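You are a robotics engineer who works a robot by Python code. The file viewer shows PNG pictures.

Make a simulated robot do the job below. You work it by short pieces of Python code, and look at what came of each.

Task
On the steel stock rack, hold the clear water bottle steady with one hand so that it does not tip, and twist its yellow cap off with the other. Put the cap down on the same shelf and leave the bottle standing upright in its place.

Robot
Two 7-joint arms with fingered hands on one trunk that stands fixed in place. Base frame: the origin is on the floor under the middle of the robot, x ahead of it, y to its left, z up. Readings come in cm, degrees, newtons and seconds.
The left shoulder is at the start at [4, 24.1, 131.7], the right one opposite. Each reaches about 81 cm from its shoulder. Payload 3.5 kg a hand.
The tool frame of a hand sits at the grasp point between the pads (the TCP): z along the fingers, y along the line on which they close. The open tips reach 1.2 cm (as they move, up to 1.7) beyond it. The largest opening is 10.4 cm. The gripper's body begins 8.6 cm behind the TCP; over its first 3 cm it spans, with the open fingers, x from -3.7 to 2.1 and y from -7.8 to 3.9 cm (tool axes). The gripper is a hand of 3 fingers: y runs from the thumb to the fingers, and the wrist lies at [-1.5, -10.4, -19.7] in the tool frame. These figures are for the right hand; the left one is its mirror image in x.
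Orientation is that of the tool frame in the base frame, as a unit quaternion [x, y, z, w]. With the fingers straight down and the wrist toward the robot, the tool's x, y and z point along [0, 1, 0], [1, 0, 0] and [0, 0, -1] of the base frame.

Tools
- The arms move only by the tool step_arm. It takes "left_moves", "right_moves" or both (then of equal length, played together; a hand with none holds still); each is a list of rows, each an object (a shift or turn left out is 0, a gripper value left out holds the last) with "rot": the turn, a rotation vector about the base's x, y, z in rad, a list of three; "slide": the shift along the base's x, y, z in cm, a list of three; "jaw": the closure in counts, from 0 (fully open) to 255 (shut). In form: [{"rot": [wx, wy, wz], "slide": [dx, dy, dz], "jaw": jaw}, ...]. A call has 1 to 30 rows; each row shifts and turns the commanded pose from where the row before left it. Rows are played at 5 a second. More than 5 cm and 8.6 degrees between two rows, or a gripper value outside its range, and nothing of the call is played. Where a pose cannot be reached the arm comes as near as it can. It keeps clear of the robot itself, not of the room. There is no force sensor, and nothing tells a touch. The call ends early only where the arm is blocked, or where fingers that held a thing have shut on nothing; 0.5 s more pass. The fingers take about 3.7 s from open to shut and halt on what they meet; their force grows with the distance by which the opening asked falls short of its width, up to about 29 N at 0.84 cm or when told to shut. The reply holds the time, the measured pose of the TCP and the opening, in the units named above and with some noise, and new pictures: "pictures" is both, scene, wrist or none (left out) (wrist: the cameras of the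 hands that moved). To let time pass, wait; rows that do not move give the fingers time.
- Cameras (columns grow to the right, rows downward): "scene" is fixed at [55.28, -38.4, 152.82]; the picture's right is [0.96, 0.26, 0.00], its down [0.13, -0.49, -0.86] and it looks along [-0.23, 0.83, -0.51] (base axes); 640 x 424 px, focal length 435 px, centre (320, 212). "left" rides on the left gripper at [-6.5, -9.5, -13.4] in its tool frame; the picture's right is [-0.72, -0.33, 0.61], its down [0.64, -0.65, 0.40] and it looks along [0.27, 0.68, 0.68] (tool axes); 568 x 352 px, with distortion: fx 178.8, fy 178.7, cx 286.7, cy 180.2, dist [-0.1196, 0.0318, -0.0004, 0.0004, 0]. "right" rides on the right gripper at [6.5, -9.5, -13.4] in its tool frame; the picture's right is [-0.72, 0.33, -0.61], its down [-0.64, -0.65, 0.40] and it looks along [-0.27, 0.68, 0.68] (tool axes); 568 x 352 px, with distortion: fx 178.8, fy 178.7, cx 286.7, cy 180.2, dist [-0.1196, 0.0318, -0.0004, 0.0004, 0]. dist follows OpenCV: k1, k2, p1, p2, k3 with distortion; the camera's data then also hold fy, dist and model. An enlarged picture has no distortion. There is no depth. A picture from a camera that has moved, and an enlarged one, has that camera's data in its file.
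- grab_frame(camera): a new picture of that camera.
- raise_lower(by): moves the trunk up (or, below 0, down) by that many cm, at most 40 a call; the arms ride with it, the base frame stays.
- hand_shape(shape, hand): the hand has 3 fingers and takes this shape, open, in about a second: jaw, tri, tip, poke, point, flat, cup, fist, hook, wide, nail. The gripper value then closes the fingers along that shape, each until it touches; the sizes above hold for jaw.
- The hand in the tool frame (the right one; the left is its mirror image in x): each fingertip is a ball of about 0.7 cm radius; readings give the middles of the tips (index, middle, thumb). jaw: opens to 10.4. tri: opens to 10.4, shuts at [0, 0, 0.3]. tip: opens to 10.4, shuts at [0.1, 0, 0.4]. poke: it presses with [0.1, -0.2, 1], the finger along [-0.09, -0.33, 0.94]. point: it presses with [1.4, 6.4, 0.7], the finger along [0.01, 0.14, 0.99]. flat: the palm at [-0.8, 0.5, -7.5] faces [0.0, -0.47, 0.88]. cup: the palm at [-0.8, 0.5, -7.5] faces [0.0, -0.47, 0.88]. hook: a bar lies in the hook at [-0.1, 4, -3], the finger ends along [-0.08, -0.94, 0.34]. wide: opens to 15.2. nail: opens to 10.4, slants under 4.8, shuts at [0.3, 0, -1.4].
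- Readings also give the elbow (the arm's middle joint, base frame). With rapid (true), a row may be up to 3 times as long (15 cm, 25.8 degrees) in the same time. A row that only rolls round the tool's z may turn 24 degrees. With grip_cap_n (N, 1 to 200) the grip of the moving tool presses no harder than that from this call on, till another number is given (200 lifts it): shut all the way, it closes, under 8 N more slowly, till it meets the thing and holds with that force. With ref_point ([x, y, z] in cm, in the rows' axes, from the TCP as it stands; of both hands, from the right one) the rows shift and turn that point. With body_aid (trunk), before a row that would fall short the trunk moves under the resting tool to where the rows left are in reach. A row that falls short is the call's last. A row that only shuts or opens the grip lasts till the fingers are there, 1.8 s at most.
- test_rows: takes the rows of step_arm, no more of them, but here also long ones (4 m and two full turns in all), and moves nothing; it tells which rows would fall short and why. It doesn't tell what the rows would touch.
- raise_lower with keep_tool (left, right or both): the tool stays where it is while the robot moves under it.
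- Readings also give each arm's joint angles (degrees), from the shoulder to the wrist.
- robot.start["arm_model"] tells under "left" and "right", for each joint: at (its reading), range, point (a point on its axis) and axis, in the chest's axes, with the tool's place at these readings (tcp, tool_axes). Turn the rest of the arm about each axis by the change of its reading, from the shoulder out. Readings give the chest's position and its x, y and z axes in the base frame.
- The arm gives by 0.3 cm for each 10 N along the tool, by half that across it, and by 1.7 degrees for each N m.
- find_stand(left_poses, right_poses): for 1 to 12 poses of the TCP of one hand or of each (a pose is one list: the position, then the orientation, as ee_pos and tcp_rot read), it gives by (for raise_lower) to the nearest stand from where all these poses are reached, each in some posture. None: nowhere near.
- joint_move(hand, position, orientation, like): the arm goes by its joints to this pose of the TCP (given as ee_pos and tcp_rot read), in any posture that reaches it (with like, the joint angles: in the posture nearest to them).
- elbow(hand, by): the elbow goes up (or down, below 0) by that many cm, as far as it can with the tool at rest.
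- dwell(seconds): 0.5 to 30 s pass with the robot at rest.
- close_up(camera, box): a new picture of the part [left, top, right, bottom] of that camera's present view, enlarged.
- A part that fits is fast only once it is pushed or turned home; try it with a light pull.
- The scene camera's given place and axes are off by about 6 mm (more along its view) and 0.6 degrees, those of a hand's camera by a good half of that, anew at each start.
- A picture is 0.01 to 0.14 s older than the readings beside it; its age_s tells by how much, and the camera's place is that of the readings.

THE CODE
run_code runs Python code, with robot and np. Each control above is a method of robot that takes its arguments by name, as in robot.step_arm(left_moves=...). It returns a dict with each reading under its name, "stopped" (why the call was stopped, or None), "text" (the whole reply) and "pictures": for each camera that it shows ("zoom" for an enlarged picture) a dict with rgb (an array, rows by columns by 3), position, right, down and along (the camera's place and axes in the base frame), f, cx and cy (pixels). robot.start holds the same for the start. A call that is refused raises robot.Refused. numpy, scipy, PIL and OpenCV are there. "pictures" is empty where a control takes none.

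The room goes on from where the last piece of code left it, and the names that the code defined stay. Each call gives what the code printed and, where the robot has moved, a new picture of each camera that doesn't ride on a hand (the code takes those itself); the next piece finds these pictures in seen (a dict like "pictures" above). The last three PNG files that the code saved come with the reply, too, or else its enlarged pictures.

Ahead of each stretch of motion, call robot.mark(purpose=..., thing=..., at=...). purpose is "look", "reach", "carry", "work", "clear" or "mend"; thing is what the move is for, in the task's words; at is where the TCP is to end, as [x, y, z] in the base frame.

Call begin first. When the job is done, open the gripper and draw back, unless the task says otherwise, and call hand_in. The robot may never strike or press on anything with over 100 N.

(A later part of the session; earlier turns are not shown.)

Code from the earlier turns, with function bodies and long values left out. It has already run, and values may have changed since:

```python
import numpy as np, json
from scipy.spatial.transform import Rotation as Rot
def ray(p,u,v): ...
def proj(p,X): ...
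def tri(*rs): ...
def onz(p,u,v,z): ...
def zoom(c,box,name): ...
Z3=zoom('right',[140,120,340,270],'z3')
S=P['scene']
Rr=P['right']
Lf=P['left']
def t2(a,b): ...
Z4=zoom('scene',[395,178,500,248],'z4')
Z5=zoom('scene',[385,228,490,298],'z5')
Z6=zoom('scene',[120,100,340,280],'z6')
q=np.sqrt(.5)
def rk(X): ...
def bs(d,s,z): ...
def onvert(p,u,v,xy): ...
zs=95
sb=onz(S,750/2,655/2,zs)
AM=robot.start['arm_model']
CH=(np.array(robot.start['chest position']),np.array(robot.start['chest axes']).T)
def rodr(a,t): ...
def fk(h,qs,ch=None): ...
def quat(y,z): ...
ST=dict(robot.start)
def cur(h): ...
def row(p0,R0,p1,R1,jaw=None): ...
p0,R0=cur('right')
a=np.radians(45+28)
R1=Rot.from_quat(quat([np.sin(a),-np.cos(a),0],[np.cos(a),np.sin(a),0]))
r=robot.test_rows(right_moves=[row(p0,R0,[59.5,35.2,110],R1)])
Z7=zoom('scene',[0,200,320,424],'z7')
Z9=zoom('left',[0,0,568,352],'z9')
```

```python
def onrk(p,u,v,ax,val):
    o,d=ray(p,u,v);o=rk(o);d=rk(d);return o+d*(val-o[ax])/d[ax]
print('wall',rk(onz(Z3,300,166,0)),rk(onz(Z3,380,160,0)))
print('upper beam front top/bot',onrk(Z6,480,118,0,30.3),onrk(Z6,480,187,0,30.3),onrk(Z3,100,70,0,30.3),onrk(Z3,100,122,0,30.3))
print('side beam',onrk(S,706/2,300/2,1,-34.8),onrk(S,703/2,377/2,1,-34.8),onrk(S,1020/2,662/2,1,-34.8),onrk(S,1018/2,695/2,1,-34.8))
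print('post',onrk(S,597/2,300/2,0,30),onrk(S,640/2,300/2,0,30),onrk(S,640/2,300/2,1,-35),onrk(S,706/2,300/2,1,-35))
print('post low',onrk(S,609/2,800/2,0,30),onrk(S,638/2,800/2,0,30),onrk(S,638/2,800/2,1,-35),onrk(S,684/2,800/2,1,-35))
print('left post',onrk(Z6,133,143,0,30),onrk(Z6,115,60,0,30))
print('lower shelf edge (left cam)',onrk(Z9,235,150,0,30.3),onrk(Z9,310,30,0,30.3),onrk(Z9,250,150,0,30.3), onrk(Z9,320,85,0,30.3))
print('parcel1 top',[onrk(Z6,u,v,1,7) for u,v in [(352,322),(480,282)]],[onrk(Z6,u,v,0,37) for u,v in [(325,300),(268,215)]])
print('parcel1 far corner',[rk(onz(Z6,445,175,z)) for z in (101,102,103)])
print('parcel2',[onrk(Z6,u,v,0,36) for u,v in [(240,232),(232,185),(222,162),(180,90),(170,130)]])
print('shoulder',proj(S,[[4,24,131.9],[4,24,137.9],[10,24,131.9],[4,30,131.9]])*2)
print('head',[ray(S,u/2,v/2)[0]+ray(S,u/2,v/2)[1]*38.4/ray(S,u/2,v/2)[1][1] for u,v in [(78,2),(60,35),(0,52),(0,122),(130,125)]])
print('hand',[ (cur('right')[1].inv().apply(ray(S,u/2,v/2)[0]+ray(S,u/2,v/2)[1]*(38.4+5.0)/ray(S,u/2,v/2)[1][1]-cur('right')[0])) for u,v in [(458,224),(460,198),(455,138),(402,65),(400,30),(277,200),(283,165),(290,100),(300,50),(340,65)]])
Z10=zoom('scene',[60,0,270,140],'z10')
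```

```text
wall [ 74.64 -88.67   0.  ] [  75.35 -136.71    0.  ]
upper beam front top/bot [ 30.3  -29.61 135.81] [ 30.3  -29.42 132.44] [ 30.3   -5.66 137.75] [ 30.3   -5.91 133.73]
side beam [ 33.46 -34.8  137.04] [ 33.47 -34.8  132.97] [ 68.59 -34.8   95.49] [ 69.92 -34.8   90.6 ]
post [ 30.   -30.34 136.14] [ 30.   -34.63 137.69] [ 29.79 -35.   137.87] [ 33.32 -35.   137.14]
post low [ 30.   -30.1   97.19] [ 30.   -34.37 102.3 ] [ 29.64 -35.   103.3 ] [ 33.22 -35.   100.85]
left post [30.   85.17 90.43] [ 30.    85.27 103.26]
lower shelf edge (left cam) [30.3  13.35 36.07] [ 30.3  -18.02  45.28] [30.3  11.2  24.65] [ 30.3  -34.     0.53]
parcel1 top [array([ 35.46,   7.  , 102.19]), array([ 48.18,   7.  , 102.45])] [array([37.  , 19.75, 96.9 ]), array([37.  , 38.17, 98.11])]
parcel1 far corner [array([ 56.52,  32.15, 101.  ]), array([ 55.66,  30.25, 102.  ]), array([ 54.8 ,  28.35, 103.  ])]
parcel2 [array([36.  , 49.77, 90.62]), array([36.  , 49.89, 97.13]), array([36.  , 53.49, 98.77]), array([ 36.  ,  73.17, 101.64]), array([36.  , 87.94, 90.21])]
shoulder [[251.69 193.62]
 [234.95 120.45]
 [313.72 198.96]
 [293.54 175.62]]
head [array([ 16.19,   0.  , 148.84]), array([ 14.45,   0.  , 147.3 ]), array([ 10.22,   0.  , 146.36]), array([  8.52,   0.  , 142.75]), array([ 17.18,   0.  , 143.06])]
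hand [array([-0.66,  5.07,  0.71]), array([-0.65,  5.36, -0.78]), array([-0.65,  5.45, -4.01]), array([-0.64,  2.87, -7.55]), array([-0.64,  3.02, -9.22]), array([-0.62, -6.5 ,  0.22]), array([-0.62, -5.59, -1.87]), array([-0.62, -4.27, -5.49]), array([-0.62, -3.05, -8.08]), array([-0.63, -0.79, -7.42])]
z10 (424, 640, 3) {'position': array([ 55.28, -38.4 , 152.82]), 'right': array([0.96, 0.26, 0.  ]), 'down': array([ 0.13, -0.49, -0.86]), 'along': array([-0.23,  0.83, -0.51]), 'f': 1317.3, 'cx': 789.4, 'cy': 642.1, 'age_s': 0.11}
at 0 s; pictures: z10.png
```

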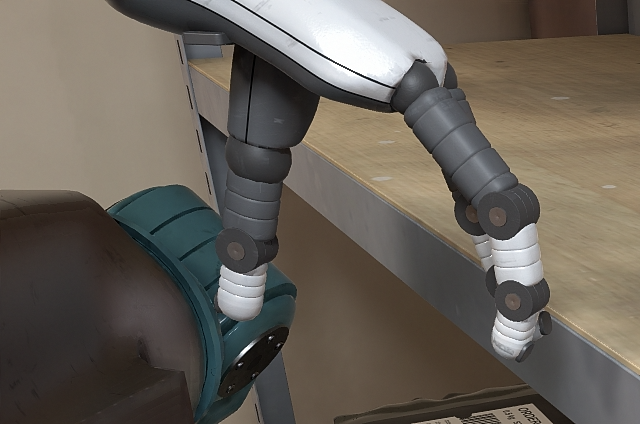

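```python
from scipy.optimize import least_squares
RB=np.array([[q,-q,0],[q,q,0],[0,0,1]])  # rack->base
BOX={'upper':[(30.3,74),(-35,80),(135.5,137.7)],'beam':[(30.3,33),(-35,80),(132.8,137.7)],'sbeam':[(30.3,74),(-35,-32),(132.8,137.7)],
 'mid':[(30.3,74),(-35,80),(90.3,95.2)],'low':[(30.3,74),(-35,80),(46,62)],'post':[(30,34.3),(-35.3,-30.8),(0,200)],'wall':[(74.5,90),(-200,200),(0,250)],
 'p1':[(35.5,58),(5,36),(95,103)],'p2':[(34,62),(36,68),(95,110)],
 'spray':[(46,52),(-28.5,-17),(95,108)],'sprayh':[(46.5,51),(-27.5,-16.3),(108,122.5)]}
BN=list(BOX);BL=np.array([[a[0] for a in BOX[k]] for k in BN]);BH=np.array([[a[1] for a in BOX[k]] for k in BN])
def handsph(h,w=10.4):
    o=w/2+.7
    L=[(-1.5,-7.1,-15.3,3.8),(-1.2,-4.5,-12,3.2),(-.8,-1.8,-10,2.8),(-.5,1,-8.7,2.5),(-.3,2.8,-7.5,2.0),
       (-.3,.35*o+3.4,-4,1.9),(-.3,.8*o+1.2,-1.2,1.6),(.6,o,.3,.75),(-1.1,o,.4,.75),(0,-o,.2,.75),(0,-.8*o-.6,-1.9,1.1),(0,-.4*o-1.6,-5,1.5),(0,-3,-8,2),(6.5,-9.5,-13.4,2.2),(3.5,-8.5,-14.3,2)]
    L=np.array(L)
    if h=='left':L[:,0]*=-1
    return L
def spheres(h,qs,w=10.4,ch=None):
    p,R,pts,ax=fk(h,qs,ch)
    A=[(*pts[2],5.5),(*(pts[2]*2+pts[3])/3,5.2),(*(pts[2]+2*pts[3])/3,5.2),(*pts[3],5.2),(*(pts[3]+pts[4])/2,5),(*pts[4],4.8),(*(2*pts[4]+pts[5])/3,4.5),(*(pts[4]+2*pts[5])/3,4.3),(*pts[5],4.3)]
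    L=handsph(h,w);H=np.c_[L[:,:3]@R.T+p,L[:,3]]
    return np.r_[np.array(A),H]
def roomd(Sx):
    X=Sx[:,:3]@RB
    D=np.maximum(BL[None]-X[:,None],X[:,None]-BH[None])
    return np.linalg.norm(np.maximum(D,0),axis=2)+np.minimum(D.max(2),0)-Sx[:,3:4]
def bodyd(Sx,ch=None):
    ch=ch or CH;dz=ch[0][2]-131.98
    X=Sx[:,:3]-[ch[0][0]-1.98,0,dz]
    D=np.abs(X-[1.5,0,116])-[3.5,8.5,14]
    d1=np.linalg.norm(np.maximum(D,0),axis=1)+np.minimum(D.max(1),0)-9
    d2=np.hypot(np.hypot(X[:,0],X[:,1]),np.maximum(X[:,2]-100,0))-8
    d3=np.linalg.norm(X-[6,0,157],axis=1)-12.5
    D=np.abs(X-[14,8,114])-[0,0,6];d4=np.linalg.norm(np.maximum(D,0),axis=1)-1.5
    return np.min([d1,d2,d3,d4],axis=0)-Sx[:,3]
def ik(h,p,R,q0,elb=None,ch=None,it=60):
    qs=np.array(q0,float);lo,hi=np.array(AM[h]['range']).T
    for k in range(it):
        pp,RR,pts,ax=fk(h,qs,ch)
        e=np.r_[p-pp,20*Rot.from_matrix(R@RR.T).as_rotvec()]
        if np.linalg.norm(e)<.02:break
        J=np.r_[np.cross(ax,pp-pts).T,20*ax.T]
        for _ in range(3):
            dq=np.degrees(J.T@np.linalg.solve(J@J.T+1.0*np.eye(6),e))
            m=np.abs(dq).max()
            if m>20:dq*=20/m
            bad=((qs<=lo+2.01)&(dq<0))|((qs>=hi-2.01)&(dq>0))
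            if not bad.any():break
            J[:,bad]=0
        qs=np.clip(qs+dq,lo+2,hi-2)
    return qs,np.linalg.norm(e)
# closed form over swivel
Z0={h:fk(h,[0]*7,(np.zeros(3),np.eye(3))) for h in AM}
def ikall(h,p,R,ch=None,step=10):
    ch=ch or CH;p0,R0,pts,ax=Z0[h];lo,hi=np.array(AM[h]['range']).T
    pc=ch[1].T@(p-ch[0]);Rc=ch[1].T@R
    W=pc+Rc@R0.T@(pts[5]-p0);v=W-pts[1];L=np.linalg.norm(v)
    a=pts[3]-pts[1];b=pts[5]-pts[3];la,lb=np.linalg.norm(a),np.linalg.norm(b)
    c=(L*L-la*la-lb*lb)/(2*la*lb)
    if abs(c)>1:return []
    q4=np.arccos(c)+np.arccos(a@b/la/lb)
    if np.degrees(q4)>hi[3]:return []
    R4=rodr(ax[3],q4);v0=(a+R4@b)/L;v=v/L
    Ra=Rot.align_vectors([v],[v0])[0]
    sw=np.radians(np.arange(-180,180,step))
    Rs=Rot.from_rotvec(sw[:,None]*v)*Ra
    E=Rs.as_euler('YXZ',degrees=True)*[np.sign(ax[0][1]),np.sign(ax[1][0]),np.sign(ax[2][2])]
    Rw=(Rs*Rot.from_matrix(R4)).inv()*Rot.from_matrix(Rc@R0.T)
    F=Rw.as_euler('ZYZ',degrees=True)*[np.sign(ax[4][2]),np.sign(ax[5][1]),np.sign(ax[6][2])]
    wrap=lambda x:(x+180)%360-180
    out=[]
    for e in (E,wrap(E*[1,-1,1]+180)):
        for f in (F,wrap(F*[1,-1,1]+[180,0,180])):
            Q=np.c_[e,np.full(len(e),np.degrees(q4)),f];ok=((Q>lo+1)&(Q<hi-1)).all(1);out+=list(Q[ok])
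    return out
def toolR(h,phi,down,gam=0):
    # phi: azimuth of the fingers in the rack frame; down: tilt below level about tool y
    f=np.radians(phi+45);t=np.radians(down)
    z=np.array([np.cos(f)*np.cos(t),np.sin(f)*np.cos(t),-np.sin(t)]);y=np.array([-np.sin(f),np.cos(f),0])*(1 if h=='left' else -1)
    return np.c_[np.cross(y,z),y,z]@rodr(np.array([1.,0,0]),np.radians(gam))
def score(h,qs,w=10.4,other=None,ch=None):
    Sx=spheres(h,qs,w,ch);D=roomd(Sx);i,j=np.unravel_index(D.argmin(),D.shape);b=bodyd(Sx,ch)[2:]
    o=99 if other is None else (np.linalg.norm(Sx[:,None,:3]-other[None,:,:3],axis=2)-Sx[:,3:4]-other[None,:,3]).min()
    lo,hi=np.array(AM[h]['range']).T
    return dict(room=round(D.min(),1),what=(int(i),BN[j]),arm=round(D[:9].min(),1),body=round(b.min(),1),other=round(o,1),lim=round(min((qs-lo).min(),(hi-qs).min())))
def best(h,p,R,w=10.4,other=None,ch=None):
    res=[(min(s['arm'],s['body']+1,s['other'],s['lim']/2),qs,s) for qs in ikall(h,p,R,ch) for s in [score(h,qs,w,other,ch)]]
    return max(res,key=lambda r:r[0]) if res else None
qs=ikall('left',bs(67.5,-17.5,105),toolR('left',-58,15));print(len(qs),fk('left',qs[0])[:2],bs(67.5,-17.5,105),toolR('left',-58,15))
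fmt=lambda s:{k:(float(v) if k!='what' else v) for k,v in s.items()}
for dn in [0,10,20,30]:
  for phi in [-45,-55,-65]:
    b=best('left',bs(67.5,-17.5,105),toolR('left',phi,dn));print(dn,phi,b[1].round(),fmt(b[2]),rk(fk('left',b[1])[2][3]))
for dn in [10,20,30]:
 for st in [(36,-12),(36,-20)]:
  for phi in [-90,-105,-120,-135]:
    b=best('left',bs(*st,105),toolR('left',phi,dn),6.4)
    if b:print(dn,st,phi,b[1].round(),fmt(b[2]),rk(fk('left',b[1])[2][3]))
```

```text
27 (array([ 60.11,  35.36, 105.01]), array([[-0.25,  0.22,  0.94],
       [ 0.06,  0.97, -0.22],
       [-0.97,  0.  , -0.26]])) [ 60.1   35.36 105.  ] [[-0.25  0.22  0.94]
 [ 0.06  0.97 -0.22]
 [-0.97  0.   -0.26]]
0 -45 [ 14.  -6.   8.  87. -85. -30. 166.] {'room': -0.6, 'what': (22, 'sprayh'), 'arm': 1.2, 'body': 0.3, 'other': 99.0, 'lim': 6.0} [ 24.08   6.25 102.94]
0 -55 [  45.   48.  -76.   90.  -40.  -73. -157.] {'room': 0.7, 'what': (0, 'beam'), 'arm': 0.7, 'body': 18.9, 'other': 99.0, 'lim': 15.0} [ 45.05  17.8  115.54]
0 -65 [  43.   53.  -75.   90.  -46.  -61. -151.] {'room': 0.3, 'what': (7, 'p1'), 'arm': 0.3, 'body': 19.9, 'other': 99.0, 'lim': 21.0} [ 45.28  20.27 116.66]
10 -45 [ 15.  -6.   8.  93. 118.  36. -43.] {'room': -0.8, 'what': (22, 'sprayh'), 'arm': 1.2, 'body': 0.3, 'other': 99.0, 'lim': 17.0} [ 24.18   5.87 103.06]
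10 -55 [ 37.  48. -60.  96. 148.  68.   4.] {'room': 1.2, 'what': (16, 'wall'), 'arm': 1.4, 'body': 18.7, 'other': 99.0, 'lim': 16.0} [ 43.94  19.38 114.33]
10 -65 [ 25.  49. -44.  96. 144.  50.  -2.] {'room': 0.5, 'what': (15, 'wall'), 'arm': 1.3, 'body': 18.4, 'other': 99.0, 'lim': 20.0} [ 41.92  22.17 112.78]
20 -45 [ 18.  -6.   8.  97. -50. -46. 118.] {'room': 0.3, 'what': (22, 'sprayh'), 'arm': 0.6, 'body': 0.6, 'other': 99.0, 'lim': 17.0} [ 24.97   4.92 103.49]
20 -55 [ 31.  45. -46. 100. -23. -68. 162.] {'room': 1.1, 'what': (22, 'sprayh'), 'arm': 2.1, 'body': 17.8, 'other': 99.0, 'lim': 10.0} [ 42.69  19.48 112.75]
20 -65 [ 28.  50. -43. 100. -20. -54. 160.] {'room': 0.6, 'what': (15, 'wall'), 'arm': 1.8, 'body': 18.9, 'other': 99.0, 'lim': 12.0} [ 42.74  22.17 113.78]
30 -45 [ 23. -13.  15.  98. -46. -52.  98.] {'room': -0.3, 'what': (8, 'sprayh'), 'arm': -0.3, 'body': -0.7, 'other': 99.0, 'lim': 10.0} [ 24.28   0.83 105.05]
30 -55 [ 29.  40. -35. 101. -14. -72. 142.] {'room': 1.1, 'what': (16, 'wall'), 'arm': 2.8, 'body': 16.5, 'other': 99.0, 'lim': 30.0} [ 41.52  18.06 111.12]
30 -65 [ 25.  45. -31. 102.  -8. -59. 136.] {'room': 0.5, 'what': (15, 'wall'), 'arm': 2.6, 'body': 17.6, 'other': 99.0, 'lim': 36.0} [ 41.62  20.74 111.91]
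10 (36, -12) -90 [-41.   9.  -6. 138. -12. -11.  99.] {'room': 3.7, 'what': (9, 'p1'), 'arm': 6.4, 'body': 2.9, 'other': 99.0, 'lim': 6.0} [  9.56  30.6  108.56]
10 (36, -12) -105 [-36.   2.  10. 135.  71. -32.  20.] {'room': 0.2, 'what': (9, 'p1'), 'arm': 1.7, 'body': 3.8, 'other': 99.0, 'lim': 9.0} [  8.97  26.98 106.64]
10 (36, -12) -120 [-27.   5.  17. 129.  84. -51.  15.] {'room': -0.6, 'what': (9, 'p1'), 'arm': -0.3, 'body': 4.4, 'other': 99.0, 'lim': 15.0} [ 13.47  25.56 104.51]
10 (36, -12) -135 [-23.  42.   0. 120. 117. -33.   1.] {'room': -0.4, 'what': (9, 'p1'), 'arm': -0.3, 'body': 16.3, 'other': 99.0, 'lim': 24.0} [ 29.03  33.57 110.51]
10 (36, -20) -90 [-14.  29. -35. 131. 126.  41. -30.] {'room': 3.4, 'what': (14, 'spray'), 'arm': 5.1, 'body': 3.0, 'other': 99.0, 'lim': 13.0} [ 24.99  27.62 105.22]
10 (36, -20) -105 [-23.   8.  -7. 129.  36. -24.  53.] {'room': 2.5, 'what': (14, 'spray'), 'arm': 2.5, 'body': 3.8, 'other': 99.0, 'lim': 15.0} [ 15.07  24.52 103.79]
10 (36, -20) -120 [  22.   63.  -66.  124.  -66.  -25. -163.] {'room': 0.5, 'what': (8, 'p1'), 'arm': 0.5, 'body': 14.0, 'other': 99.0, 'lim': 9.0} [ 42.37  27.81 116.96]
10 (36, -20) -135 [ 15.  59. -48. 115.  -1.   8. 131.] {'room': 0.8, 'what': (13, 'spray'), 'arm': 1.1, 'body': 18.0, 'other': 99.0, 'lim': 29.0} [ 41.1   27.98 115.33]
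20 (36, -12) -105 [-34.   1.  10. 141.  50. -40.  35.] {'room': 2.6, 'what': (9, 'p1'), 'arm': 4.4, 'body': 3.5, 'other': 99.0, 'lim': 3.0} [  9.23  26.43 106.25]
20 (36, -12) -120 [-32.  40.   2. 135.  62. -22.  48.] {'room': 2.1, 'what': (9, 'p1'), 'arm': 2.5, 'body': 12.2, 'other': 99.0, 'lim': 9.0} [ 25.75  35.56 111.25]
20 (36, -12) -135 [-22.  60.  -8. 126. 111. -18.   9.] {'room': 1.4, 'what': (3, 'p2'), 'arm': 1.4, 'body': 15.9, 'other': 99.0, 'lim': 18.0} [ 35.23  35.27 116.56]
20 (36, -20) -90 [-11.  29. -36. 136. -39. -52. 131.] {'room': 3.4, 'what': (14, 'spray'), 'arm': 4.4, 'body': 3.1, 'other': 99.0, 'lim': 8.0} [ 26.12  26.51 104.93]
20 (36, -20) -105 [-21.   8.  -8. 135.  20. -37.  63.] {'room': 2.5, 'what': (14, 'spray'), 'arm': 5.1, 'body': 3.6, 'other': 99.0, 'lim': 9.0} [ 15.77  23.64 103.37]
20 (36, -20) -120 [ 10.  59. -46. 130. -18. -23. 142.] {'room': 1.7, 'what': (0, 'beam'), 'arm': 1.7, 'body': 13.6, 'other': 99.0, 'lim': 14.0} [ 40.15  29.06 115.08]
20 (36, -20) -135 [  6.  54. -31. 121.  77. -16.  46.] {'room': 1.0, 'what': (13, 'spray'), 'arm': 2.5, 'body': 17.2, 'other': 99.0, 'lim': 23.0} [ 38.87  28.52 113.21]
30 (36, -12) -120 [-22.   4.  17. 141.  55. -65.  29.] {'room': 4.5, 'what': (7, 'p1'), 'arm': 4.5, 'body': 3.7, 'other': 99.0, 'lim': 3.0} [ 14.49  23.76 103.62]
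30 (36, -12) -135 [-21.  60.  -5. 132.  76. -23.  42.] {'room': 1.7, 'what': (3, 'p2'), 'arm': 1.7, 'body': 14.5, 'other': 99.0, 'lim': 12.0} [ 35.59  35.22 116.86]
30 (36, -20) -90 [-15.  13. -26. 140. -25. -58.  98.] {'room': 3.4, 'what': (14, 'spray'), 'arm': 8.2, 'body': 1.0, 'other': 99.0, 'lim': 4.0} [ 18.76  22.78 102.84]
30 (36, -20) -105 [-17.   7. -10. 139.  10. -52.  65.] {'room': 2.6, 'what': (14, 'spray'), 'arm': 6.6, 'body': 3.2, 'other': 99.0, 'lim': 5.0} [ 16.92  21.86 102.7 ]
30 (36, -20) -120 [-11.   1.   3. 134.  39. -64.  37.] {'room': 2.2, 'what': (14, 'spray'), 'arm': 3.9, 'body': 2.0, 'other': 99.0, 'lim': 10.0} [ 17.24  18.02 101.93]
30 (36, -20) -135 [  9.  55. -31. 126.  54. -28.  65.] {'room': 1.4, 'what': (13, 'spray'), 'arm': 2.4, 'body': 16.2, 'other': 99.0, 'lim': 18.0} [ 39.62  27.94 113.57]
at 0 s; pictures: none, as the robot has not moved
```

```python
import time
def bestall(h,p,R,w=10.4,other=None,ch=None,step=12):
    res=[(min(s['room'],s['body']-1,s['other']-1,s['lim']),qs,s) for qs in ikall(h,p,R,ch,step) for s in [score(h,qs,w,other,ch)]]
    return max(res,key=lambda r:r[0]) if res else None
t0=time.time()
phis=list(range(-90,181,15));print(' '*16,' '.join('%4d'%p for p in phis))
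for st in [(35,-10),(35,-15),(35,-20),(38,-15)]:
  bl=best('left',bs(*st,104),toolR('left',-110,15),6.4);oth=spheres('left',bl[1],6.4)
  for dn in [0,20,35,50,65,80]:
    o=[];wh=[]
    for phi in phis:
        b=bestall('right',bs(*st,116),toolR('right',phi,dn),5,oth)
        o.append('   -' if b is None else '%4.1f'%b[0])
        if b: 
            s=b[2];k=np.argmin([s['room'],s['body']-1,s['other']-1,s['lim']]);wh.append('%4s'%[s['what'][1][:4],'body','oth','lim'][k])
        else: wh.append('    ')
    print('%-12s%4d'%(st,dn),' '.join(o));print(' '*16,' '.join(wh))
print(time.time()-t0)
```

```text
-90  -75  -60  -45  -30  -15    0   15   30   45   60   75   90  105  120  135  150  165  180
(35, -10)      0    -    -    -    -    -    - -8.2 -6.4 -2.7  2.1  7.4  6.0  1.2 -4.3 -3.8    -    -    -    -
                                               body body body body  oth post post post post                    
(35, -10)     20    -    -    -    -    -    - -7.6 -6.0 -2.5  2.1  7.4  6.2  1.4 -4.1 -3.7 -3.6    -    -    -
                                               body body body body body post post post post post               
(35, -10)     35    -    -    -    -    -    -    - -5.0 -2.0  2.1  5.9  5.2  2.3 -2.5 -3.4 -2.9    -    -    -
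                                                    body body body beam beam post post post post               
(35, -10)     50    -    -    -    -    -    -    - -3.2 -1.1  2.1  3.7  3.7  2.0 -1.1 -1.6 -1.4 -2.1    -    -
                                                    body body body beam beam beam beam beam post post          
(35, -10)     65    -    -    -    -    -    -    - -0.3 -0.3  0.5  1.7  1.7  0.5 -1.4 -4.7 -2.8 -2.0 -3.4    -
                                                    beam beam beam beam beam beam beam beam beam uppe beam     
(35, -10)     80    -    -    -    -    -    -    -    - -0.6  0.0  0.2 -0.0 -0.7 -1.5 -2.4 -5.1 -4.0 -4.0 -4.0
                                                         beam beam beam beam beam beam beam beam uppe uppe uppe
(35, -15)      0    -    -    -    -    - -6.1 -6.4 -2.8  0.9  5.6  5.3  2.7 -1.6 -4.6 -2.8    -    -    -    -
                                          body body body body body post post post post post                    
(35, -15)     20    -    -    -    -    - -6.8 -5.4 -2.5  1.0  5.6  5.6  2.8 -1.5 -4.2 -2.4    -    -    -    -
                                          body body body body body post post post post post                    
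(35, -15)     35    -    -    -    -    -    - -3.3 -1.5  1.6  5.6  5.9  3.3 -0.6 -3.6 -4.1 -4.4    -    -    -
                                               body body body body beam post post post post post               
(35, -15)     50    -    -    -    -    -    - -0.7  0.1  1.8  3.0  3.7  3.7  1.5 -2.8 -5.7 -5.2 -3.7    -    -
                                               body body beam beam beam beam post post post post post          
(35, -15)     65    -    -    -    -    -    -  0.4 -0.3 -0.3  0.5  1.7  1.7  0.5 -1.4 -4.7 -2.9 -2.9 -3.3    -
                                               beam beam beam beam beam beam beam beam beam post post post     
(35, -15)     80    -    -    -    -    -    -    - -1.5 -0.6  0.0  0.2 -0.0 -0.7 -1.5 -2.4 -5.1 -4.0 -4.0 -4.0
                                                    beam beam beam beam beam beam beam beam beam uppe uppe uppe
(35, -20)      0    -    -    -    - -4.9 -3.7 -1.7  0.7  2.6  1.5  0.3 -1.2 -3.7 -3.7 -1.1    -    -    -    -
                                     body body body body post post post post post post post                    
(35, -20)     20    -    -    -    -    - -3.2 -1.3  1.0  2.8  1.7  0.6 -0.9 -3.7 -3.8 -3.8    -    -    -    -
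                                          body body body post post post post post post post                    
(35, -20)     35    -    -    -    -    - -0.1  0.2  2.0  3.2  2.4  1.4 -0.5 -2.9 -4.3 -3.8 -3.1    -    -    -
                                          body body body post post post post post post post post               
(35, -20)     50    -    -    -    -    -  0.4  0.2  0.5  1.8  3.0  2.6  0.8 -1.7 -4.8 -3.8 -1.8    -    -    -
                                          beam beam beam beam beam post post post post post post               
(35, -20)     65    -    -    -    -    - -2.3  0.4 -0.3 -0.3  0.5  1.7  1.7 -0.2 -2.4 -5.1 -4.7 -4.7 -4.7    -
                                          beam beam beam beam beam beam beam post post post sbea sbea sbea     
(35, -20)     80    -    -    -    -    - -4.3 -4.1 -1.5 -0.6  0.0  0.2 -0.0 -0.7 -1.5 -2.4 -5.1 -4.6 -4.8 -4.4
                                          beam beam beam beam beam beam beam beam beam beam beam post post post
(38, -15)      0    -    -    -    -    - -4.1 -4.1 -1.0  3.0  5.1  4.2  0.2 -3.3 -3.0    -    -    -    -    -
                                          body body body body spra spra post post post                         
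(38, -15)     20    -    -    -    -    -    - -3.1 -0.9  3.2  5.1  4.3  0.4 -2.9 -3.5 -2.4    -    -    -    -
                                               body body body spra spra post post post post                    
(38, -15)     35    -    -    -    -    -    - -0.9  0.6  2.9  3.4  3.4  1.4 -1.9 -5.4 -3.3    -    -    -    -
                                               body body beam beam beam post post post post                    
(38, -15)     50    -    -    -    -    -    -  0.5  0.2  0.2  0.7  1.1  1.2 -1.2 -4.6 -4.3 -4.1    -    -    -
                                               beam beam beam beam beam beam post post post post               
(38, -15)     65    -    -    -    -    -    -    -  0.1 -0.2 -0.3 -0.2 -0.0 -1.6 -4.4 -3.5 -3.3 -3.4    -    -
                                                    beam beam beam beam beam beam beam beam post post          
(38, -15)     80    -    -    -    -    -    -    - -4.5 -2.5 -1.8 -1.7 -1.8 -1.8 -3.2 -5.4 -4.0 -4.0 -4.0    -
                                                    beam beam beam beam beam beam beam beam uppe uppe uppe     
1.6259074211120605
at 0 s; pictures: none, as the robot has not moved
```

```python
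def chz(dz): return (CH[0]+[0,0,dz],CH[1])
for dz in [0,4,7]:
 for dn in [20,30]:
  for nm,p,phi in [('pick',(67.5,-17.5,104.5),-58),('mid',(50,-10,106),-85),('st',(38,-14,104.5),-110)]:
    sol=[x for x in ikall('left',bs(*p),toolR('left',phi,dn),chz(dz),8) if x[1]<80 and abs(x[2])<100 and abs(x[4])<100]
    sol.sort(key=lambda x:x[1])
    print(dz,dn,nm,' '.join('%d:%.1f/%.0f/%d'%(x[1],s['arm'],s['body'],s['lim']) for x in sol for s in [score('left',x,6.4,None,chz(dz))] if s['body']>-1))
phis=list(range(-10,101,10));print(' '*16,' '.join('%4d'%p for p in phis))
ch=chz(4)
for st in [(37,-13),(38,-15),(40,-13),(40,-15),(40,-17),(42,-12)]:
  bl=best('left',bs(*st,104.5),toolR('left',-110,25),6.4,None,ch);oth=spheres('left',bl[1],6.4,ch)
  for dn in [25,35,42]:
    o=[];wh=[]
    for phi in phis:
        b=bestall('right',bs(*st,116),toolR('right',phi,dn),5,oth,ch,4)
        o.append('   -' if b is None else '%4.1f'%b[0])
        if b: 
            s=b[2];k=np.argmin([s['room'],s['body']-1,s['other']-1,s['lim']]);wh.append('%4s'%[s['what'][1][:4],'body','oth','lim'][k])
        else: wh.append('    ')
    print('%-12s%4d'%(st,dn),' '.join(o));print(' '*16,' '.join(wh))
```

```text
0 20 pick -8:0.8/-0/14 -3:-1.2/2/20 2:-3.3/4/26 8:-4.4/6/32 14:-4.0/8/38 20:-3.5/10/43 26:-2.5/12/36 31:-1.4/14/30 37:-0.1/15/23 42:1.3/17/16 46:2.1/18/10 50:1.2/19/3
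0 20 mid -4:2.1/0/10 2:2.0/3/10 8:2.1/5/10 15:2.1/8/10 22:2.1/11/10 29:2.0/13/10 36:2.2/15/10 43:0.3/16/10 51:-0.8/16/10 58:0.7/16/10 64:1.8/16/6
0 20 st -7:2.6/-1/9 0:2.6/2/9 6:2.6/5/9 13:2.6/7/9 20:2.5/10/9 27:2.4/12/9 35:2.4/12/9 42:1.4/12/9 49:-0.7/12/9 56:-0.3/12/9 62:1.8/12/9 68:1.0/12/3
0 30 pick -14:4.0/-1/8 -8:1.9/0/14 -3:-0.1/2/20 2:-1.7/4/26 8:-2.7/6/32 14:-3.2/8/38 20:-2.6/10/43 26:-1.8/12/43 31:-0.3/14/43 37:1.5/16/36 42:2.6/17/29 46:1.7/18/23 50:0.8/20/16 53:-0.2/20/9 55:-1.1/21/2
0 30 mid -4:4.2/-0/6 1:3.6/3/6 8:3.2/5/6 15:2.9/8/6 22:2.8/11/6 30:2.2/13/6 37:2.1/15/6 44:-0.6/16/6 51:-1.2/16/6 58:0.9/16/6 65:1.6/16/6 72:0.5/16/6 78:-0.6/16/6
0 30 st 0:5.0/2/3 6:4.8/4/3 13:4.6/7/3 20:4.5/10/3 27:3.9/11/3 35:3.2/12/3 42:0.6/12/3 49:-1.3/12/3 56:-0.2/12/3 63:1.9/12/3 69:0.8/12/3 74:-0.3/12/3 76:-1.3/12/3
4 20 pick -8:1.4/-0/15 -2:-0.3/2/20 2:-1.6/3/26 8:-1.9/5/31 13:-1.5/7/37 19:-0.9/9/36 24:-0.1/11/29 30:0.9/13/23 35:1.2/14/16 39:0.4/16/10 43:-0.5/17/4 51:-3.3/20/4
4 20 mid -4:3.1/0/17 2:3.0/3/17 8:3.0/5/17 15:3.1/8/17 22:3.2/10/17 29:3.5/13/17 36:3.9/15/17 43:2.3/16/17 49:2.2/16/17 56:1.3/16/7 75:-4.1/16/6
4 20 st -6:2.6/-1/16 0:2.6/2/16 6:2.6/5/16 13:2.6/7/16 20:2.6/10/16 27:2.6/12/16 34:2.6/12/16 41:2.6/12/16 47:2.0/12/16 54:1.5/12/16 60:0.4/12/2 70:-2.9/12/4
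4 30 pick -8:2.6/0/15 -2:0.9/2/20 2:-0.2/4/26 8:-0.5/6/31 14:-0.1/8/37 19:0.5/10/43 25:1.4/11/45 30:1.7/13/38 35:0.8/15/31 40:-0.0/16/25 44:-0.9/18/18 48:-1.7/19/12 50:-2.5/20/5
4 30 mid -4:5.2/-0/12 1:5.2/3/12 8:5.1/5/12 15:4.8/8/12 22:4.7/10/12 29:4.7/13/12 36:3.3/15/12 43:1.7/16/12 50:2.0/16/12 57:1.0/16/12 63:-0.7/16/12 70:-2.2/16/10 74:-3.5/16/2
4 30 st 0:5.8/2/10 6:5.7/4/10 13:5.6/7/10 20:5.5/10/10 27:5.5/11/10 34:4.5/12/10 41:2.5/12/10 48:1.7/12/10 54:1.3/12/10 61:0.2/12/10 66:-1.2/12/10 70:-2.3/12/10 72:-3.4/12/2
7 20 pick -7:2.4/-0/16 -2:1.1/2/21 2:0.3/3/26 8:0.1/5/31 13:0.4/7/37 18:1.0/9/30 23:1.6/11/23 28:0.9/12/17 33:0.1/14/11 37:-0.6/15/5 48:-3.2/19/2 48:-3.7/20/8
7 20 mid -4:3.8/0/19 2:3.7/3/23 8:3.7/5/23 15:3.8/8/23 22:3.9/10/23 28:4.0/12/23 35:3.7/15/23 42:2.8/16/19 48:1.0/16/9 70:-5.1/16/4 71:-5.7/16/9
7 20 st -6:2.6/-0/17 0:2.6/2/22 6:2.6/5/22 13:2.6/7/22 20:2.6/10/22 26:2.6/11/22 33:2.6/12/22 40:2.6/12/22 46:1.7/12/21 52:-0.0/12/3 66:-4.1/12/4 67:-5.0/12/8
7 30 pick -8:3.7/0/15 -2:2.3/2/20 2:1.5/4/26 8:1.4/5/31 13:1.7/7/37 19:2.0/9/42 24:1.3/11/41 29:0.5/13/34 34:-0.2/14/27 38:-0.9/16/21 42:-1.5/17/15 45:-2.1/18/8 48:-2.9/19/2
7 30 mid -4:6.0/-0/17 1:5.9/3/17 8:6.0/5/17 15:6.1/8/17 22:5.3/10/17 29:4.4/13/17 35:3.5/15/17 42:2.5/16/17 49:0.7/16/17 56:-1.1/16/17 62:-2.9/16/14 67:-4.6/16/6
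7 30 st 0:5.8/2/16 6:5.8/4/16 13:5.8/7/16 19:5.8/9/16 26:5.0/11/16 33:4.0/12/16 40:3.0/12/16 47:1.5/12/16 53:-0.3/12/16 59:-2.1/12/16 64:-3.6/12/15 67:-4.6/12/5
                  -10    0   10   20   30   40   50   60   70   80   90  100
(37, -13)     25 -4.9 -4.0 -4.6 -1.5  1.2  4.0  5.8  5.3  4.3  1.6 -0.9 -4.2
                 body body body body body body spra spra post post post post
(37, -13)     35    - -3.5 -3.0 -1.3  1.6  4.1  4.3  4.2  3.9  2.5 -0.8 -4.0
                      body body body body beam beam beam beam post post post
(37, -13)     42    -    - -1.4 -0.1  1.9  2.6  3.0  3.1  2.9  2.5 -0.3 -3.5
                           body body body beam beam beam beam beam post post
(38, -15)     25 -3.1 -2.9 -2.4  0.6  3.3  5.3  4.8  4.3  2.1 -0.7 -2.5 -4.5
                 body body body body body spra spra spra post post post post
(38, -15)     35    - -1.0 -1.2  0.9  2.9  3.3  3.5  3.4  2.7  0.3 -1.9 -5.0
                      body body body beam beam beam beam post post post post
(38, -15)     42    -  0.3  0.5  0.9  1.4  1.9  2.2  2.3  2.2  1.2 -1.9 -4.7
                      body body beam beam beam beam beam beam post post post
(40, -13)     25    - -1.3 -2.1 -0.5  2.7  3.4  2.8  2.3  1.6 -0.5 -3.9 -5.7
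                      body body body body spra spra spra spra post post post
(40, -13)     35    -  0.0 -0.4  0.3  1.8  2.1  2.2  2.2  1.5  0.0 -3.4 -5.1
                      body body body beam beam beam beam spra post post post
(40, -13)     42    -  1.0  0.8  0.8  0.8  0.9  1.0  1.1  1.0  0.7 -2.1 -3.7
                       lim beam beam beam beam beam beam beam spra post post
(40, -15)     25 -1.2 -0.9 -1.1  1.3  3.7  3.3  2.8  2.3  1.1 -1.0 -3.9 -4.5
                 body body body body spra spra spra spra post post post post
(40, -15)     35    -  0.9  0.3  1.6  1.8  2.1  2.2  2.2  1.5 -1.0 -3.9 -5.9
                      body body beam beam beam beam beam spra post post post
(40, -15)     42    -  1.1  0.8  0.8  0.8  0.9  1.0  1.1  1.0 -0.6 -3.8 -5.7
                      beam beam beam beam beam beam beam beam post post post
(40, -17)     25 -0.1 -0.4  0.4  3.1  3.7  3.3  2.8  2.1 -0.7 -3.0 -4.5 -2.6
                 body body body body spra spra spra post post post post post
(40, -17)     35 -1.9  1.2  1.5  1.6  1.8  2.1  2.2  2.2  0.1 -2.0 -3.9 -4.0
                 body body body beam beam beam beam beam post post post post
(40, -17)     42    -  1.1  0.8  0.8  0.8  0.9  1.0  1.1  0.9 -1.3 -3.9 -5.3
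                      beam beam beam beam beam beam beam post post post post
(42, -12)     25    -  0.0 -0.4  0.2  2.1  1.5  1.0  0.6 -0.4 -1.5 -4.0 -3.7
                      body body body spra spra spra spra spra post post post
(42, -12)     35    -    -  1.3  1.3  1.6  1.5  1.0  0.4 -0.5 -1.2 -2.5 -3.9
                           body body beam spra spra spra spra spra post post
(42, -12)     42    -    -  1.3  0.9  0.8  0.8  0.8  0.3 -0.6 -1.2 -1.2 -2.7
                           beam beam beam beam beam spra spra spra post post
at 0 s; pictures: none, as the robot has not moved
```

```python
from scipy.optimize import minimize
def wpcost(h,qs,ch,w,mr,mb,other=None):
    Sx=spheres(h,qs,w,ch);D=roomd(Sx);b=bodyd(Sx,ch)[2:];lo,hi=np.array(AM[h]['range']).T
    r=[np.maximum(mr-D.min(1),0),np.maximum(mb-b,0),0.3*np.maximum(14-np.minimum(qs-lo,hi-qs),0)]
    if other is not None:r.append(np.maximum(4-(np.linalg.norm(Sx[:,None,:3]-other[None,:,:3],axis=2)-Sx[:,3:4]-other[None,:,3]).min(1),0))
    return np.concatenate(r),Sx[[3,8,16,18,22],:3].ravel()
def opt(h,Q,ch,w=10.4,mr=4,mb=4,other=None,its=60,wq=.12,wc=.25,wa=2.0):
    Q=np.array(Q,float);N=len(Q)
    def ev(Q,jac):
        Rs=[];Fs=[];JR=[];JF=[]
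        for x in Q:
            r,f=wpcost(h,x,ch,w,mr,mb,other);f=np.r_[wc*f,wq*x];Rs.append(r);Fs.append(f)
            if jac:
                a=[];b=[]
                for j in range(7):
                    y=x.copy();y[j]+=.05;r2,f2=wpcost(h,y,ch,w,mr,mb,other);a.append((r2-r)/.05);b.append((np.r_[wc*f2,wq*y]-f)/.05)
                JR.append(np.array(a).T);JF.append(np.array(b).T)
        return np.array(Rs),np.array(Fs),JR,JF
    D1=np.diff(np.eye(N),axis=0);D2=np.diff(np.eye(N),2,axis=0);M=D1.T@D1+wa**2*D2.T@D2
    cost=lambda R,F:(R**2).sum()+(F*(M@F)).sum()
    lam=.01
    for it in range(its):
        R,F,JR,JF=ev(Q,True);c=cost(R,F);H=np.zeros((N*7,N*7));g=np.zeros(N*7);MF=M@F
        for i in range(N):
            g[7*i:7*i+7]=JR[i].T@R[i]+JF[i].T@MF[i];H[7*i:7*i+7,7*i:7*i+7]+=JR[i].T@JR[i]
            for j in range(max(0,i-2),min(N,i+3)):H[7*i:7*i+7,7*j:7*j+7]+=M[i,j]*JF[i].T@JF[j]
        for _ in range(8):
            dq=-np.linalg.solve(H[7:-7,7:-7]+lam*np.eye(7*N-14),g[7:-7]);Q2=Q.copy();Q2[1:-1]+=dq.reshape(-1,7)
            R2,F2,_,_=ev(Q2,False);c2=cost(R2,F2)
            if c2<c:Q=Q2;lam/=2;break
            lam*=4
        if c-c2<1e-3 and c2<=c:break
    return Q,c
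def show(h,Q,ch,w=10.4,other=None):
    for i,x in enumerate(Q):
        p,R,pts,_=fk(h,x,ch);s=score(h,x,w,other,ch)
        print(i,np.round(x).astype(int),'tcp',rk(p).round(1),'wr',rk(pts[5]).round(),'el',rk(pts[3]).round(),'room %.1f %s body %.1f oth %.1f'%(s['room'],s['what'],s['body'],s['other']))
def lin(Ws,N):
    Ws=np.array(Ws,float);t=np.r_[0,np.cumsum(np.linalg.norm(np.diff(Ws,axis=0),axis=1))];u=np.linspace(0,t[-1],N)
    return np.array([np.interp(u,t,Ws[:,j]) for j in range(Ws.shape[1])]).T
ch=chz(6)
qL0=np.array(robot.start['left_joint angles'])
qpre,e=ik('left',bs(59,-5,106),toolR('left',-68,28),[5,15,-10,115,-20,-55,110],ch=ch);print(qpre,e,fmt(score('left',qpre,10,None,ch)))
t0=time.time();cands=[]
for mids in [[[-50,15,-30,125,20,-70,40]],[[-55,15,-10,125,0,-100,0],[-40,15,-10,135,10,-40,60]],[[-45,25,-40,110,0,0,60]],[[-55,10,10,120,60,-70,10]]]:
    Q,c=opt('left',lin([qL0]+mids+[qpre],22),ch);cands.append((c,Q));print(c,time.time()-t0)
QL=min(cands,key=lambda c:c[0])[1];show('left',QL,ch)
```

```text
[-18.89  28.26   6.88 121.05 -10.87 -39.98 115.49] 0.005832897120699047 {'room': 4.3, 'what': (5, 'p1'), 'arm': 4.3, 'body': 12.5, 'other': 99.0, 'lim': 23.0}
88.44462227250392 2.131887674331665
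88.44379231055096 3.7247064113616943
88.44398486667261 5.312930345535278
88.44474073884565 6.8743274211883545
0 [-38  10 -10  82  26 -38  29] tcp [11.3 11.7 70.1] wr [19. 17. 90.] el [ 11.  30. 114.] room 7.0 (8, 'mid') body 6.0 oth 99.0
1 [-40  12 -10  89  30 -39  34] tcp [12.7  9.3 72.5] wr [20. 16. 92.] el [ 11.  31. 114.] room 5.9 (8, 'mid') body 4.9 oth 99.0
2 [-42  14 -10  94  34 -39  39] tcp [14.1  6.9 75.1] wr [21. 16. 94.] el [ 11.  32. 115.] room 4.9 (8, 'mid') body 4.0 oth 99.0
3 [-43  15  -9  99  39 -39  44] tcp [15.3  4.4 77.8] wr [22. 16. 96.] el [ 12.  33. 115.] room 4.1 (8, 'mid') body 3.7 oth 99.0
4 [-43  16 -10 104  43 -40  50] tcp [16.1  1.9 80.8] wr [23. 15. 98.] el [ 12.  33. 116.] room 3.7 (8, 'mid') body 3.7 oth 99.0
5 [-43  18 -10 109  48 -40  55] tcp [16.6 -0.7 83.9] wr [23. 14. 99.] el [ 12.  34. 116.] room 3.9 (8, 'mid') body 4.2 oth 99.0
6 [-43  19 -10 112  52 -41  60] tcp [17.1 -3.1 87.1] wr [ 24.  13. 101.] el [ 13.  34. 116.] room 3.9 (9, 'mid') body 4.6 oth 99.0
7 [-42  20 -11 116  57 -42  65] tcp [17.5 -5.4 90.5] wr [ 25.  12. 103.] el [ 14.  34. 116.] room 4.0 (9, 'mid') body 4.7 oth 99.0
8 [-41  21 -11 119  61 -43  69] tcp [18.1 -7.6 93.8] wr [ 26.  11. 104.] el [ 15.  34. 116.] room 4.0 (12, 'mid') body 3.9 oth 99.0
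9 [-39  22 -12 123  64 -44  74] tcp [18.9 -9.5 97.1] wr [ 26.  10. 106.] el [ 16.  34. 115.] room 3.6 (12, 'mid') body 3.5 oth 99.0
10 [-38  23 -12 126  66 -43  78] tcp [ 19.9 -11.1 100.3] wr [ 27.   9. 108.] el [ 16.  34. 115.] room 3.6 (13, 'mid') body 3.6 oth 99.0
11 [-36  23 -11 129  66 -42  82] tcp [ 21.4 -12.5 103. ] wr [ 28.   8. 109.] el [ 17.  33. 115.] room 3.7 (14, 'mid') body 4.2 oth 99.0
12 [-34  24 -10 131  64 -40  85] tcp [ 23.7 -13.5 104.9] wr [ 29.   7. 111.] el [ 18.  33. 114.] room 3.2 (14, 'mid') body 5.5 oth 99.0
13 [-33  24  -8 132  60 -39  88] tcp [ 26.8 -14.1 105.6] wr [ 30.   7. 112.] el [ 18.  33. 114.] room 3.6 (14, 'mid') body 7.3 oth 99.0
14 [-31  25  -6 132  54 -38  91] tcp [ 30.3 -14.1 105.5] wr [ 32.   7. 112.] el [ 19.  32. 114.] room 4.0 (14, 'mid') body 8.8 oth 99.0
15 [-30  25  -3 131  47 -37  95] tcp [ 34.  -13.6 105.2] wr [ 33.   7. 113.] el [ 20.  32. 113.] room 3.9 (9, 'p1') body 10.1 oth 99.0
16 [-29  26  -1 131  38 -37  99] tcp [ 38.  -12.8 104.8] wr [ 35.   8. 113.] el [ 21.  32. 113.] room 3.7 (16, 'spray') body 11.3 oth 99.0
17 [-27  26   1 130  29 -38 102] tcp [ 42.2 -11.7 104.5] wr [ 36.   8. 114.] el [ 21.  32. 113.] room 4.0 (16, 'spray') body 11.8 oth 99.0
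18 [-25  27   3 128  20 -38 106] tcp [ 46.5 -10.4 104.5] wr [ 38.   8. 114.] el [ 22.  31. 113.] room 4.2 (10, 'p1') body 12.0 oth 99.0
19 [-23  27   5 126  10 -38 109] tcp [ 50.8  -8.8 104.8] wr [ 39.   8. 114.] el [ 23.  31. 113.] room 4.2 (10, 'p1') body 12.1 oth 99.0
20 [-21  28   6 124  -1 -39 112] tcp [ 55.   -7.  105.3] wr [ 41.   8. 114.] el [ 24.  30. 113.] room 4.2 (12, 'p1') body 12.3 oth 99.0
21 [-19  28   7 121 -11 -40 115] tcp [ 59.  -5. 106.] wr [ 43.   8. 114.] el [ 25.  30. 112.] room 4.3 (5, 'p1') body 12.5 oth 99.0
at 0 s; pictures: none, as the robot has not moved
```

```python
def plane(p,a,b):
    o,d1=ray(p,*a);_,d2=ray(p,*b);n=np.cross(d1,d2);n/=np.linalg.norm(n);return n,n@o
def lineat(p1,p2,z):
    return np.linalg.solve([p1[0],p2[0],[0,0,1]],[p1[1],p2[1],z])
cA=plane(Lf,(294,212),(332,350));cB=plane(Lf,(316,129),(357,1))
s1=plane(Z7,(308,200),(360,424));s2=plane(Z7,(275,270),(282,424))
for n,a,b in [('B1',cB,s1),('A2',cA,s2)]:
    print(n,[lineat(a,b,z) for z in (5,60,80,95)])
ch=chz(6)
qR0=np.array(robot.start['right_joint angles'])
for phi in [10,20,45,70]:
  sol=ikall('right',bs(39,-15.5,116),toolR('right',phi,35),ch,12)
  for x in sol:
    s=score('right',x,5,None,ch)
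    if s['body']>0 and x[1]<60:print(phi,x.round(),fk('right',x,ch)[2][3].round(),fmt(s))
```

```text
'), 'arm': 7.7, 'body': 0.4, 'other': 99.0, 'lim': 15.0}
10 [ 105.  -20. -120.  109. -144.   91.   19.] [ 31. -11. 142.] {'room': 1.6, 'what': (22, 'beam'), 'arm': 6.8, 'body': 0.5, 'other': 99.0, 'lim': 3.0}
10 [  96.  -16. -115.  109. -151.   97.   10.] [ 32. -13. 138.] {'room': 1.6, 'what': (22, 'beam'), 'arm': 7.3, 'body': 0.5, 'other': 99.0, 'lim': 7.0}
10 [  87.  -12. -110.  109. -159.  101.    1.] [ 33. -15. 134.] {'room': 1.6, 'what': (22, 'beam'), 'arm': 7.7, 'body': 0.5, 'other': 99.0, 'lim': 5.0}
10 [ 41.  -8. -79. 109. 157. 100. -50.] [ 22. -17. 115.] {'room': 1.6, 'what': (22, 'beam'), 'arm': 7.7, 'body': 0.5, 'other': 99.0, 'lim': 7.0}
20 [ 116.  -21. -127.  114.   33.  -77. -154.] [ 30. -11. 147.] {'room': 1.8, 'what': (22, 'beam'), 'arm': 7.5, 'body': 2.4, 'other': 99.0, 'lim': 2.0}
20 [ 108.  -15. -123.  114.   28.  -82. -163.] [ 32. -14. 144.] {'room': 1.8, 'what': (22, 'beam'), 'arm': 7.8, 'body': 2.4, 'other': 99.0, 'lim': 8.0}
20 [  81.   -3. -105.  114.   11.  -93.  168.] [ 33. -20. 131.] {'room': 1.8, 'what': (22, 'beam'), 'arm': 8.5, 'body': 2.4, 'other': 99.0, 'lim': 4.0}
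20 [ 72.  -1. -99. 114.   4. -94. 158.] [ 32. -21. 126.] {'room': 1.8, 'what': (22, 'beam'), 'arm': 8.5, 'body': 2.4, 'other': 99.0, 'lim': 14.0}
20 [ 62.  -0. -92. 114.  -2. -94. 147.] [ 30. -21. 122.] {'room': 1.8, 'what': (22, 'beam'), 'arm': 8.5, 'body': 2.4, 'other': 99.0, 'lim': 21.0}
20 [ 52.  -1. -85. 114.  -9. -93. 137.] [ 27. -21. 118.] {'room': 1.8, 'what': (22, 'beam'), 'arm': 8.5, 'body': 2.4, 'other': 99.0, 'lim': 22.0}
20 [ 43.  -2. -78. 114. -16. -91. 127.] [ 24. -20. 115.] {'room': 1.8, 'what': (22, 'beam'), 'arm': 8.5, 'body': 2.4, 'other': 99.0, 'lim': 21.0}
20 [ 34.  -5. -71. 114. -21. -88. 117.] [ 20. -19. 113.] {'room': 1.8, 'what': (22, 'beam'), 'arm': 8.5, 'body': 2.0, 'other': 99.0, 'lim': 18.0}
20 [ 116.  -21. -127.  114. -147.   77.   26.] [ 30. -11. 147.] {'room': 1.8, 'what': (22, 'beam'), 'arm': 7.5, 'body': 2.5, 'other': 99.0, 'lim': 2.0}
20 [ 108.  -15. -123.  114. -152.   82.   17.] [ 32. -14. 144.] {'room': 1.8, 'what': (22, 'beam'), 'arm': 7.8, 'body': 2.4, 'other': 99.0, 'lim': 8.0}
20 [  99.  -10. -118.  114. -157.   87.    8.] [ 33. -16. 140.] {'room': 1.8, 'what': (22, 'beam'), 'arm': 8.2, 'body': 2.4, 'other': 99.0, 'lim': 7.0}
20 [  90.   -6. -112.  114. -163.   90.   -2.] [ 34. -18. 135.] {'room': 1.8, 'what': (22, 'beam'), 'arm': 8.5, 'body': 2.4, 'other': 99.0, 'lim': 1.0}
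20 [ 34.  -5. -71. 114. 159.  88. -63.] [ 20. -19. 113.] {'room': 1.8, 'what': (22, 'beam'), 'arm': 8.5, 'body': 2.0, 'other': 99.0, 'lim': 5.0}
45 [ 127.  -19. -142.  116.    1.  -53. -137.] [ 28. -12. 151.] {'room': 2.7, 'what': (22, 'beam'), 'arm': 7.7, 'body': 8.5, 'other': 99.0, 'lim': 4.0}
45 [ 120.  -12. -137.  116.    3.  -53. -150.] [ 31. -16. 149.] {'room': 2.7, 'what': (22, 'beam'), 'arm': 7.9, 'body': 9.8, 'other': 99.0, 'lim': 10.0}
45 [ 113.   -5. -131.  116.    5.  -54. -163.] [ 33. -19. 146.] {'room': 2.7, 'what': (22, 'beam'), 'arm': 8.3, 'body': 9.8, 'other': 99.0, 'lim': 9.0}
45 [  88.   10. -109.  116.    9.  -58.  159.] [ 34. -27. 134.] {'room': 2.7, 'what': (22, 'beam'), 'arm': 8.4, 'body': 9.8, 'other': 99.0, 'lim': 13.0}
45 [  78.   12. -100.  116.   10.  -59.  147.] [ 33. -28. 130.] {'room': 2.7, 'what': (22, 'beam'), 'arm': 8.4, 'body': 9.8, 'other': 99.0, 'lim': 25.0}
45 [ 68.  13. -91. 116.  10. -61. 135.] [ 31. -28. 125.] {'room': 2.7, 'what': (22, 'beam'), 'arm': 8.4, 'body': 9.8, 'other': 99.0, 'lim': 28.0}
45 [ 58.  13. -82. 116.   9. -63. 123.] [ 29. -28. 121.] {'room': 2.7, 'what': (22, 'beam'), 'arm': 8.4, 'body': 9.8, 'other': 99.0, 'lim': 28.0}
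45 [ 48.  11. -73. 116.   9. -65. 111.] [ 26. -27. 117.] {'room': 2.7, 'what': (22, 'beam'), 'arm': 8.4, 'body': 9.7, 'other': 99.0, 'lim': 28.0}
45 [ 39.   7. -65. 116.   8. -66. 100.] [ 23. -25. 114.] {'room': 2.7, 'what': (22, 'beam'), 'arm': 8.4, 'body': 7.1, 'other': 99.0, 'lim': 28.0}
45 [ 31.   2. -57. 116.   6. -67.  89.] [ 19. -23. 112.] {'room': 2.7, 'what': (22, 'beam'), 'arm': 8.4, 'body': 4.0, 'other': 99.0, 'lim': 25.0}
45 [ 23.  -4. -50. 116.   5. -68.  77.] [ 16. -20. 110.] {'room': 2.7, 'what': (22, 'beam'), 'arm': 8.4, 'body': 0.7, 'other': 99.0, 'lim': 19.0}
70 [ 120.   -7. -145.  104.  -46.  -32. -123.] [ 32. -19. 149.] {'room': 1.8, 'what': (9, 'post'), 'arm': 2.9, 'body': 11.3, 'other': 99.0, 'lim': 2.0}
70 [ 114.   -0. -137.  104.  -39.  -25. -138.] [ 33. -22. 147.] {'room': 1.8, 'what': (9, 'post'), 'arm': 2.9, 'body': 12.7, 'other': 99.0, 'lim': 10.0}
70 [ 107.    6. -129.  104.  -26.  -20. -160.] [ 34. -25. 143.] {'room': 1.8, 'what': (9, 'post'), 'arm': 2.9, 'body': 13.8, 'other': 99.0, 'lim': 12.0}
70 [ 100.   11. -120.  104.   -4.  -17.  170.] [ 34. -27. 140.] {'room': 1.8, 'what': (9, 'post'), 'arm': 2.9, 'body': 14.7, 'other': 99.0, 'lim': 2.0}
70 [  91.   15. -111.  104.   20.  -18.  137.] [ 34. -29. 136.] {'room': 1.8, 'what': (9, 'post'), 'arm': 2.9, 'body': 15.3, 'other': 99.0, 'lim': 35.0}
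70 [  82.   18. -100.  104.   36.  -23.  113.] [ 33. -30. 132.] {'room': 1.8, 'what': (9, 'post'), 'arm': 2.9, 'body': 15.4, 'other': 99.0, 'lim': 40.0}
70 [ 73.  18. -89. 104.  44. -29.  96.] [ 32. -31. 127.] {'room': 1.8, 'what': (9, 'post'), 'arm': 2.9, 'body': 14.9, 'other': 99.0, 'lim': 40.0}
70 [ 63.  17. -79. 104.  48. -37.  83.] [ 30. -30. 123.] {'room': 1.8, 'what': (9, 'post'), 'arm': 2.9, 'body': 13.7, 'other': 99.0, 'lim': 40.0}
70 [ 54.  15. -68. 104.  49. -44.  73.] [ 28. -29. 120.] {'room': 1.8, 'what': (9, 'post'), 'arm': 2.9, 'body': 11.9, 'other': 99.0, 'lim': 38.0}
70 [ 46.  11. -59. 104.  48. -51.  64.] [ 25. -27. 117.] {'room': 1.8, 'what': (9, 'post'), 'arm': 2.9, 'body': 9.6, 'other': 99.0, 'lim': 34.0}
70 [ 38.   5. -50. 104.  46. -58.  56.] [ 23. -25. 114.] {'room': 1.8, 'what': (9, 'post'), 'arm': 2.9, 'body': 6.8, 'other': 99.0, 'lim': 28.0}
70 [ 32.  -1. -42. 104.  42. -65.  48.] [ 20. -22. 112.] {'room': 1.8, 'what': (9, 'post'), 'arm': 2.9, 'body': 3.6, 'other': 99.0, 'lim': 22.0}
70 [ 26.  -8. -34. 104.  38. -71.  40.] [ 18. -18. 111.] {'room': 1.8, 'what': (9, 'post'), 'arm': 2.9, 'body': 0.3, 'other': 99.0, 'lim': 15.0}
70 [ 120.   -7. -145.  104.  134.   32.   57.] [ 32. -19. 149.] {'room': 1.8, 'what': (9, 'post'), 'arm': 2.9, 'body': 11.3, 'other': 99.0, 'lim': 2.0}
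70 [ 114.   -0. -137.  104.  141.   25.   42.] [ 33. -22. 147.] {'room': 1.8, 'what': (9, 'post'), 'arm': 2.9, 'body': 12.7, 'other': 99.0, 'lim': 10.0}
70 [ 107.    6. -129.  104.  154.   20.   20.] [ 34. -25. 143.] {'room': 1.8, 'what': (9, 'post'), 'arm': 2.9, 'body': 13.8, 'other': 99.0, 'lim': 10.0}
70 [  91.   15. -111.  104. -160.   18.  -43.] [ 34. -29. 136.] {'room': 1.8, 'what': (9, 'post'), 'arm': 2.9, 'body': 15.3, 'other': 99.0, 'lim': 4.0}
70 [  82.   18. -100.  104. -144.   23.  -67.] [ 33. -30. 132.] {'room': 1.8, 'what': (9, 'post'), 'arm': 2.9, 'body': 15.4, 'other': 99.0, 'lim': 20.0}
70 [  73.   18.  -89.  104. -136.   29.  -84.] [ 32. -31. 127.] {'room': 1.8, 'what': (9, 'post'), 'arm': 2.9, 'body': 14.9, 'other': 99.0, 'lim': 28.0}
70 [  63.   17.  -79.  104. -132.   37.  -97.] [ 30. -30. 123.] {'room': 1.8, 'what': (9, 'post'), 'arm': 2.9, 'body': 13.7, 'other': 99.0, 'lim': 32.0}
70 [  54.   15.  -68.  104. -131.   44. -107.] [ 28. -29. 120.] {'room': 1.8, 'what': (9, 'post'), 'arm': 2.9, 'body': 11.9, 'other': 99.0, 'lim': 33.0}
70 [  46.   11.  -59.  104. -132.   51. -116.] [ 25. -27. 117.] {'room': 1.8, 'what': (9, 'post'), 'arm': 2.9, 'body': 9.6, 'other': 99.0, 'lim': 32.0}
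70 [  38.    5.  -50.  104. -134.   58. -124.] [ 23. -25. 114.] {'room': 1.8, 'what': (9, 'post'), 'arm': 2.9, 'body': 6.8, 'other': 99.0, 'lim': 28.0}
70 [  32.   -1.  -42.  104. -138.   65. -132.] [ 20. -22. 112.] {'room': 1.8, 'what': (9, 'post'), 'arm': 2.9, 'body': 3.6, 'other': 99.0, 'lim': 22.0}
70 [  26.   -8.  -34.  104. -142.   71. -140.] [ 18. -18. 111.] {'room': 1.8, 'what': (9, 'post'), 'arm': 2.9, 'body': 0.3, 'other': 99.0, 'lim': 15.0}
at 0 s; pictures: none, as the robot has not moved
```

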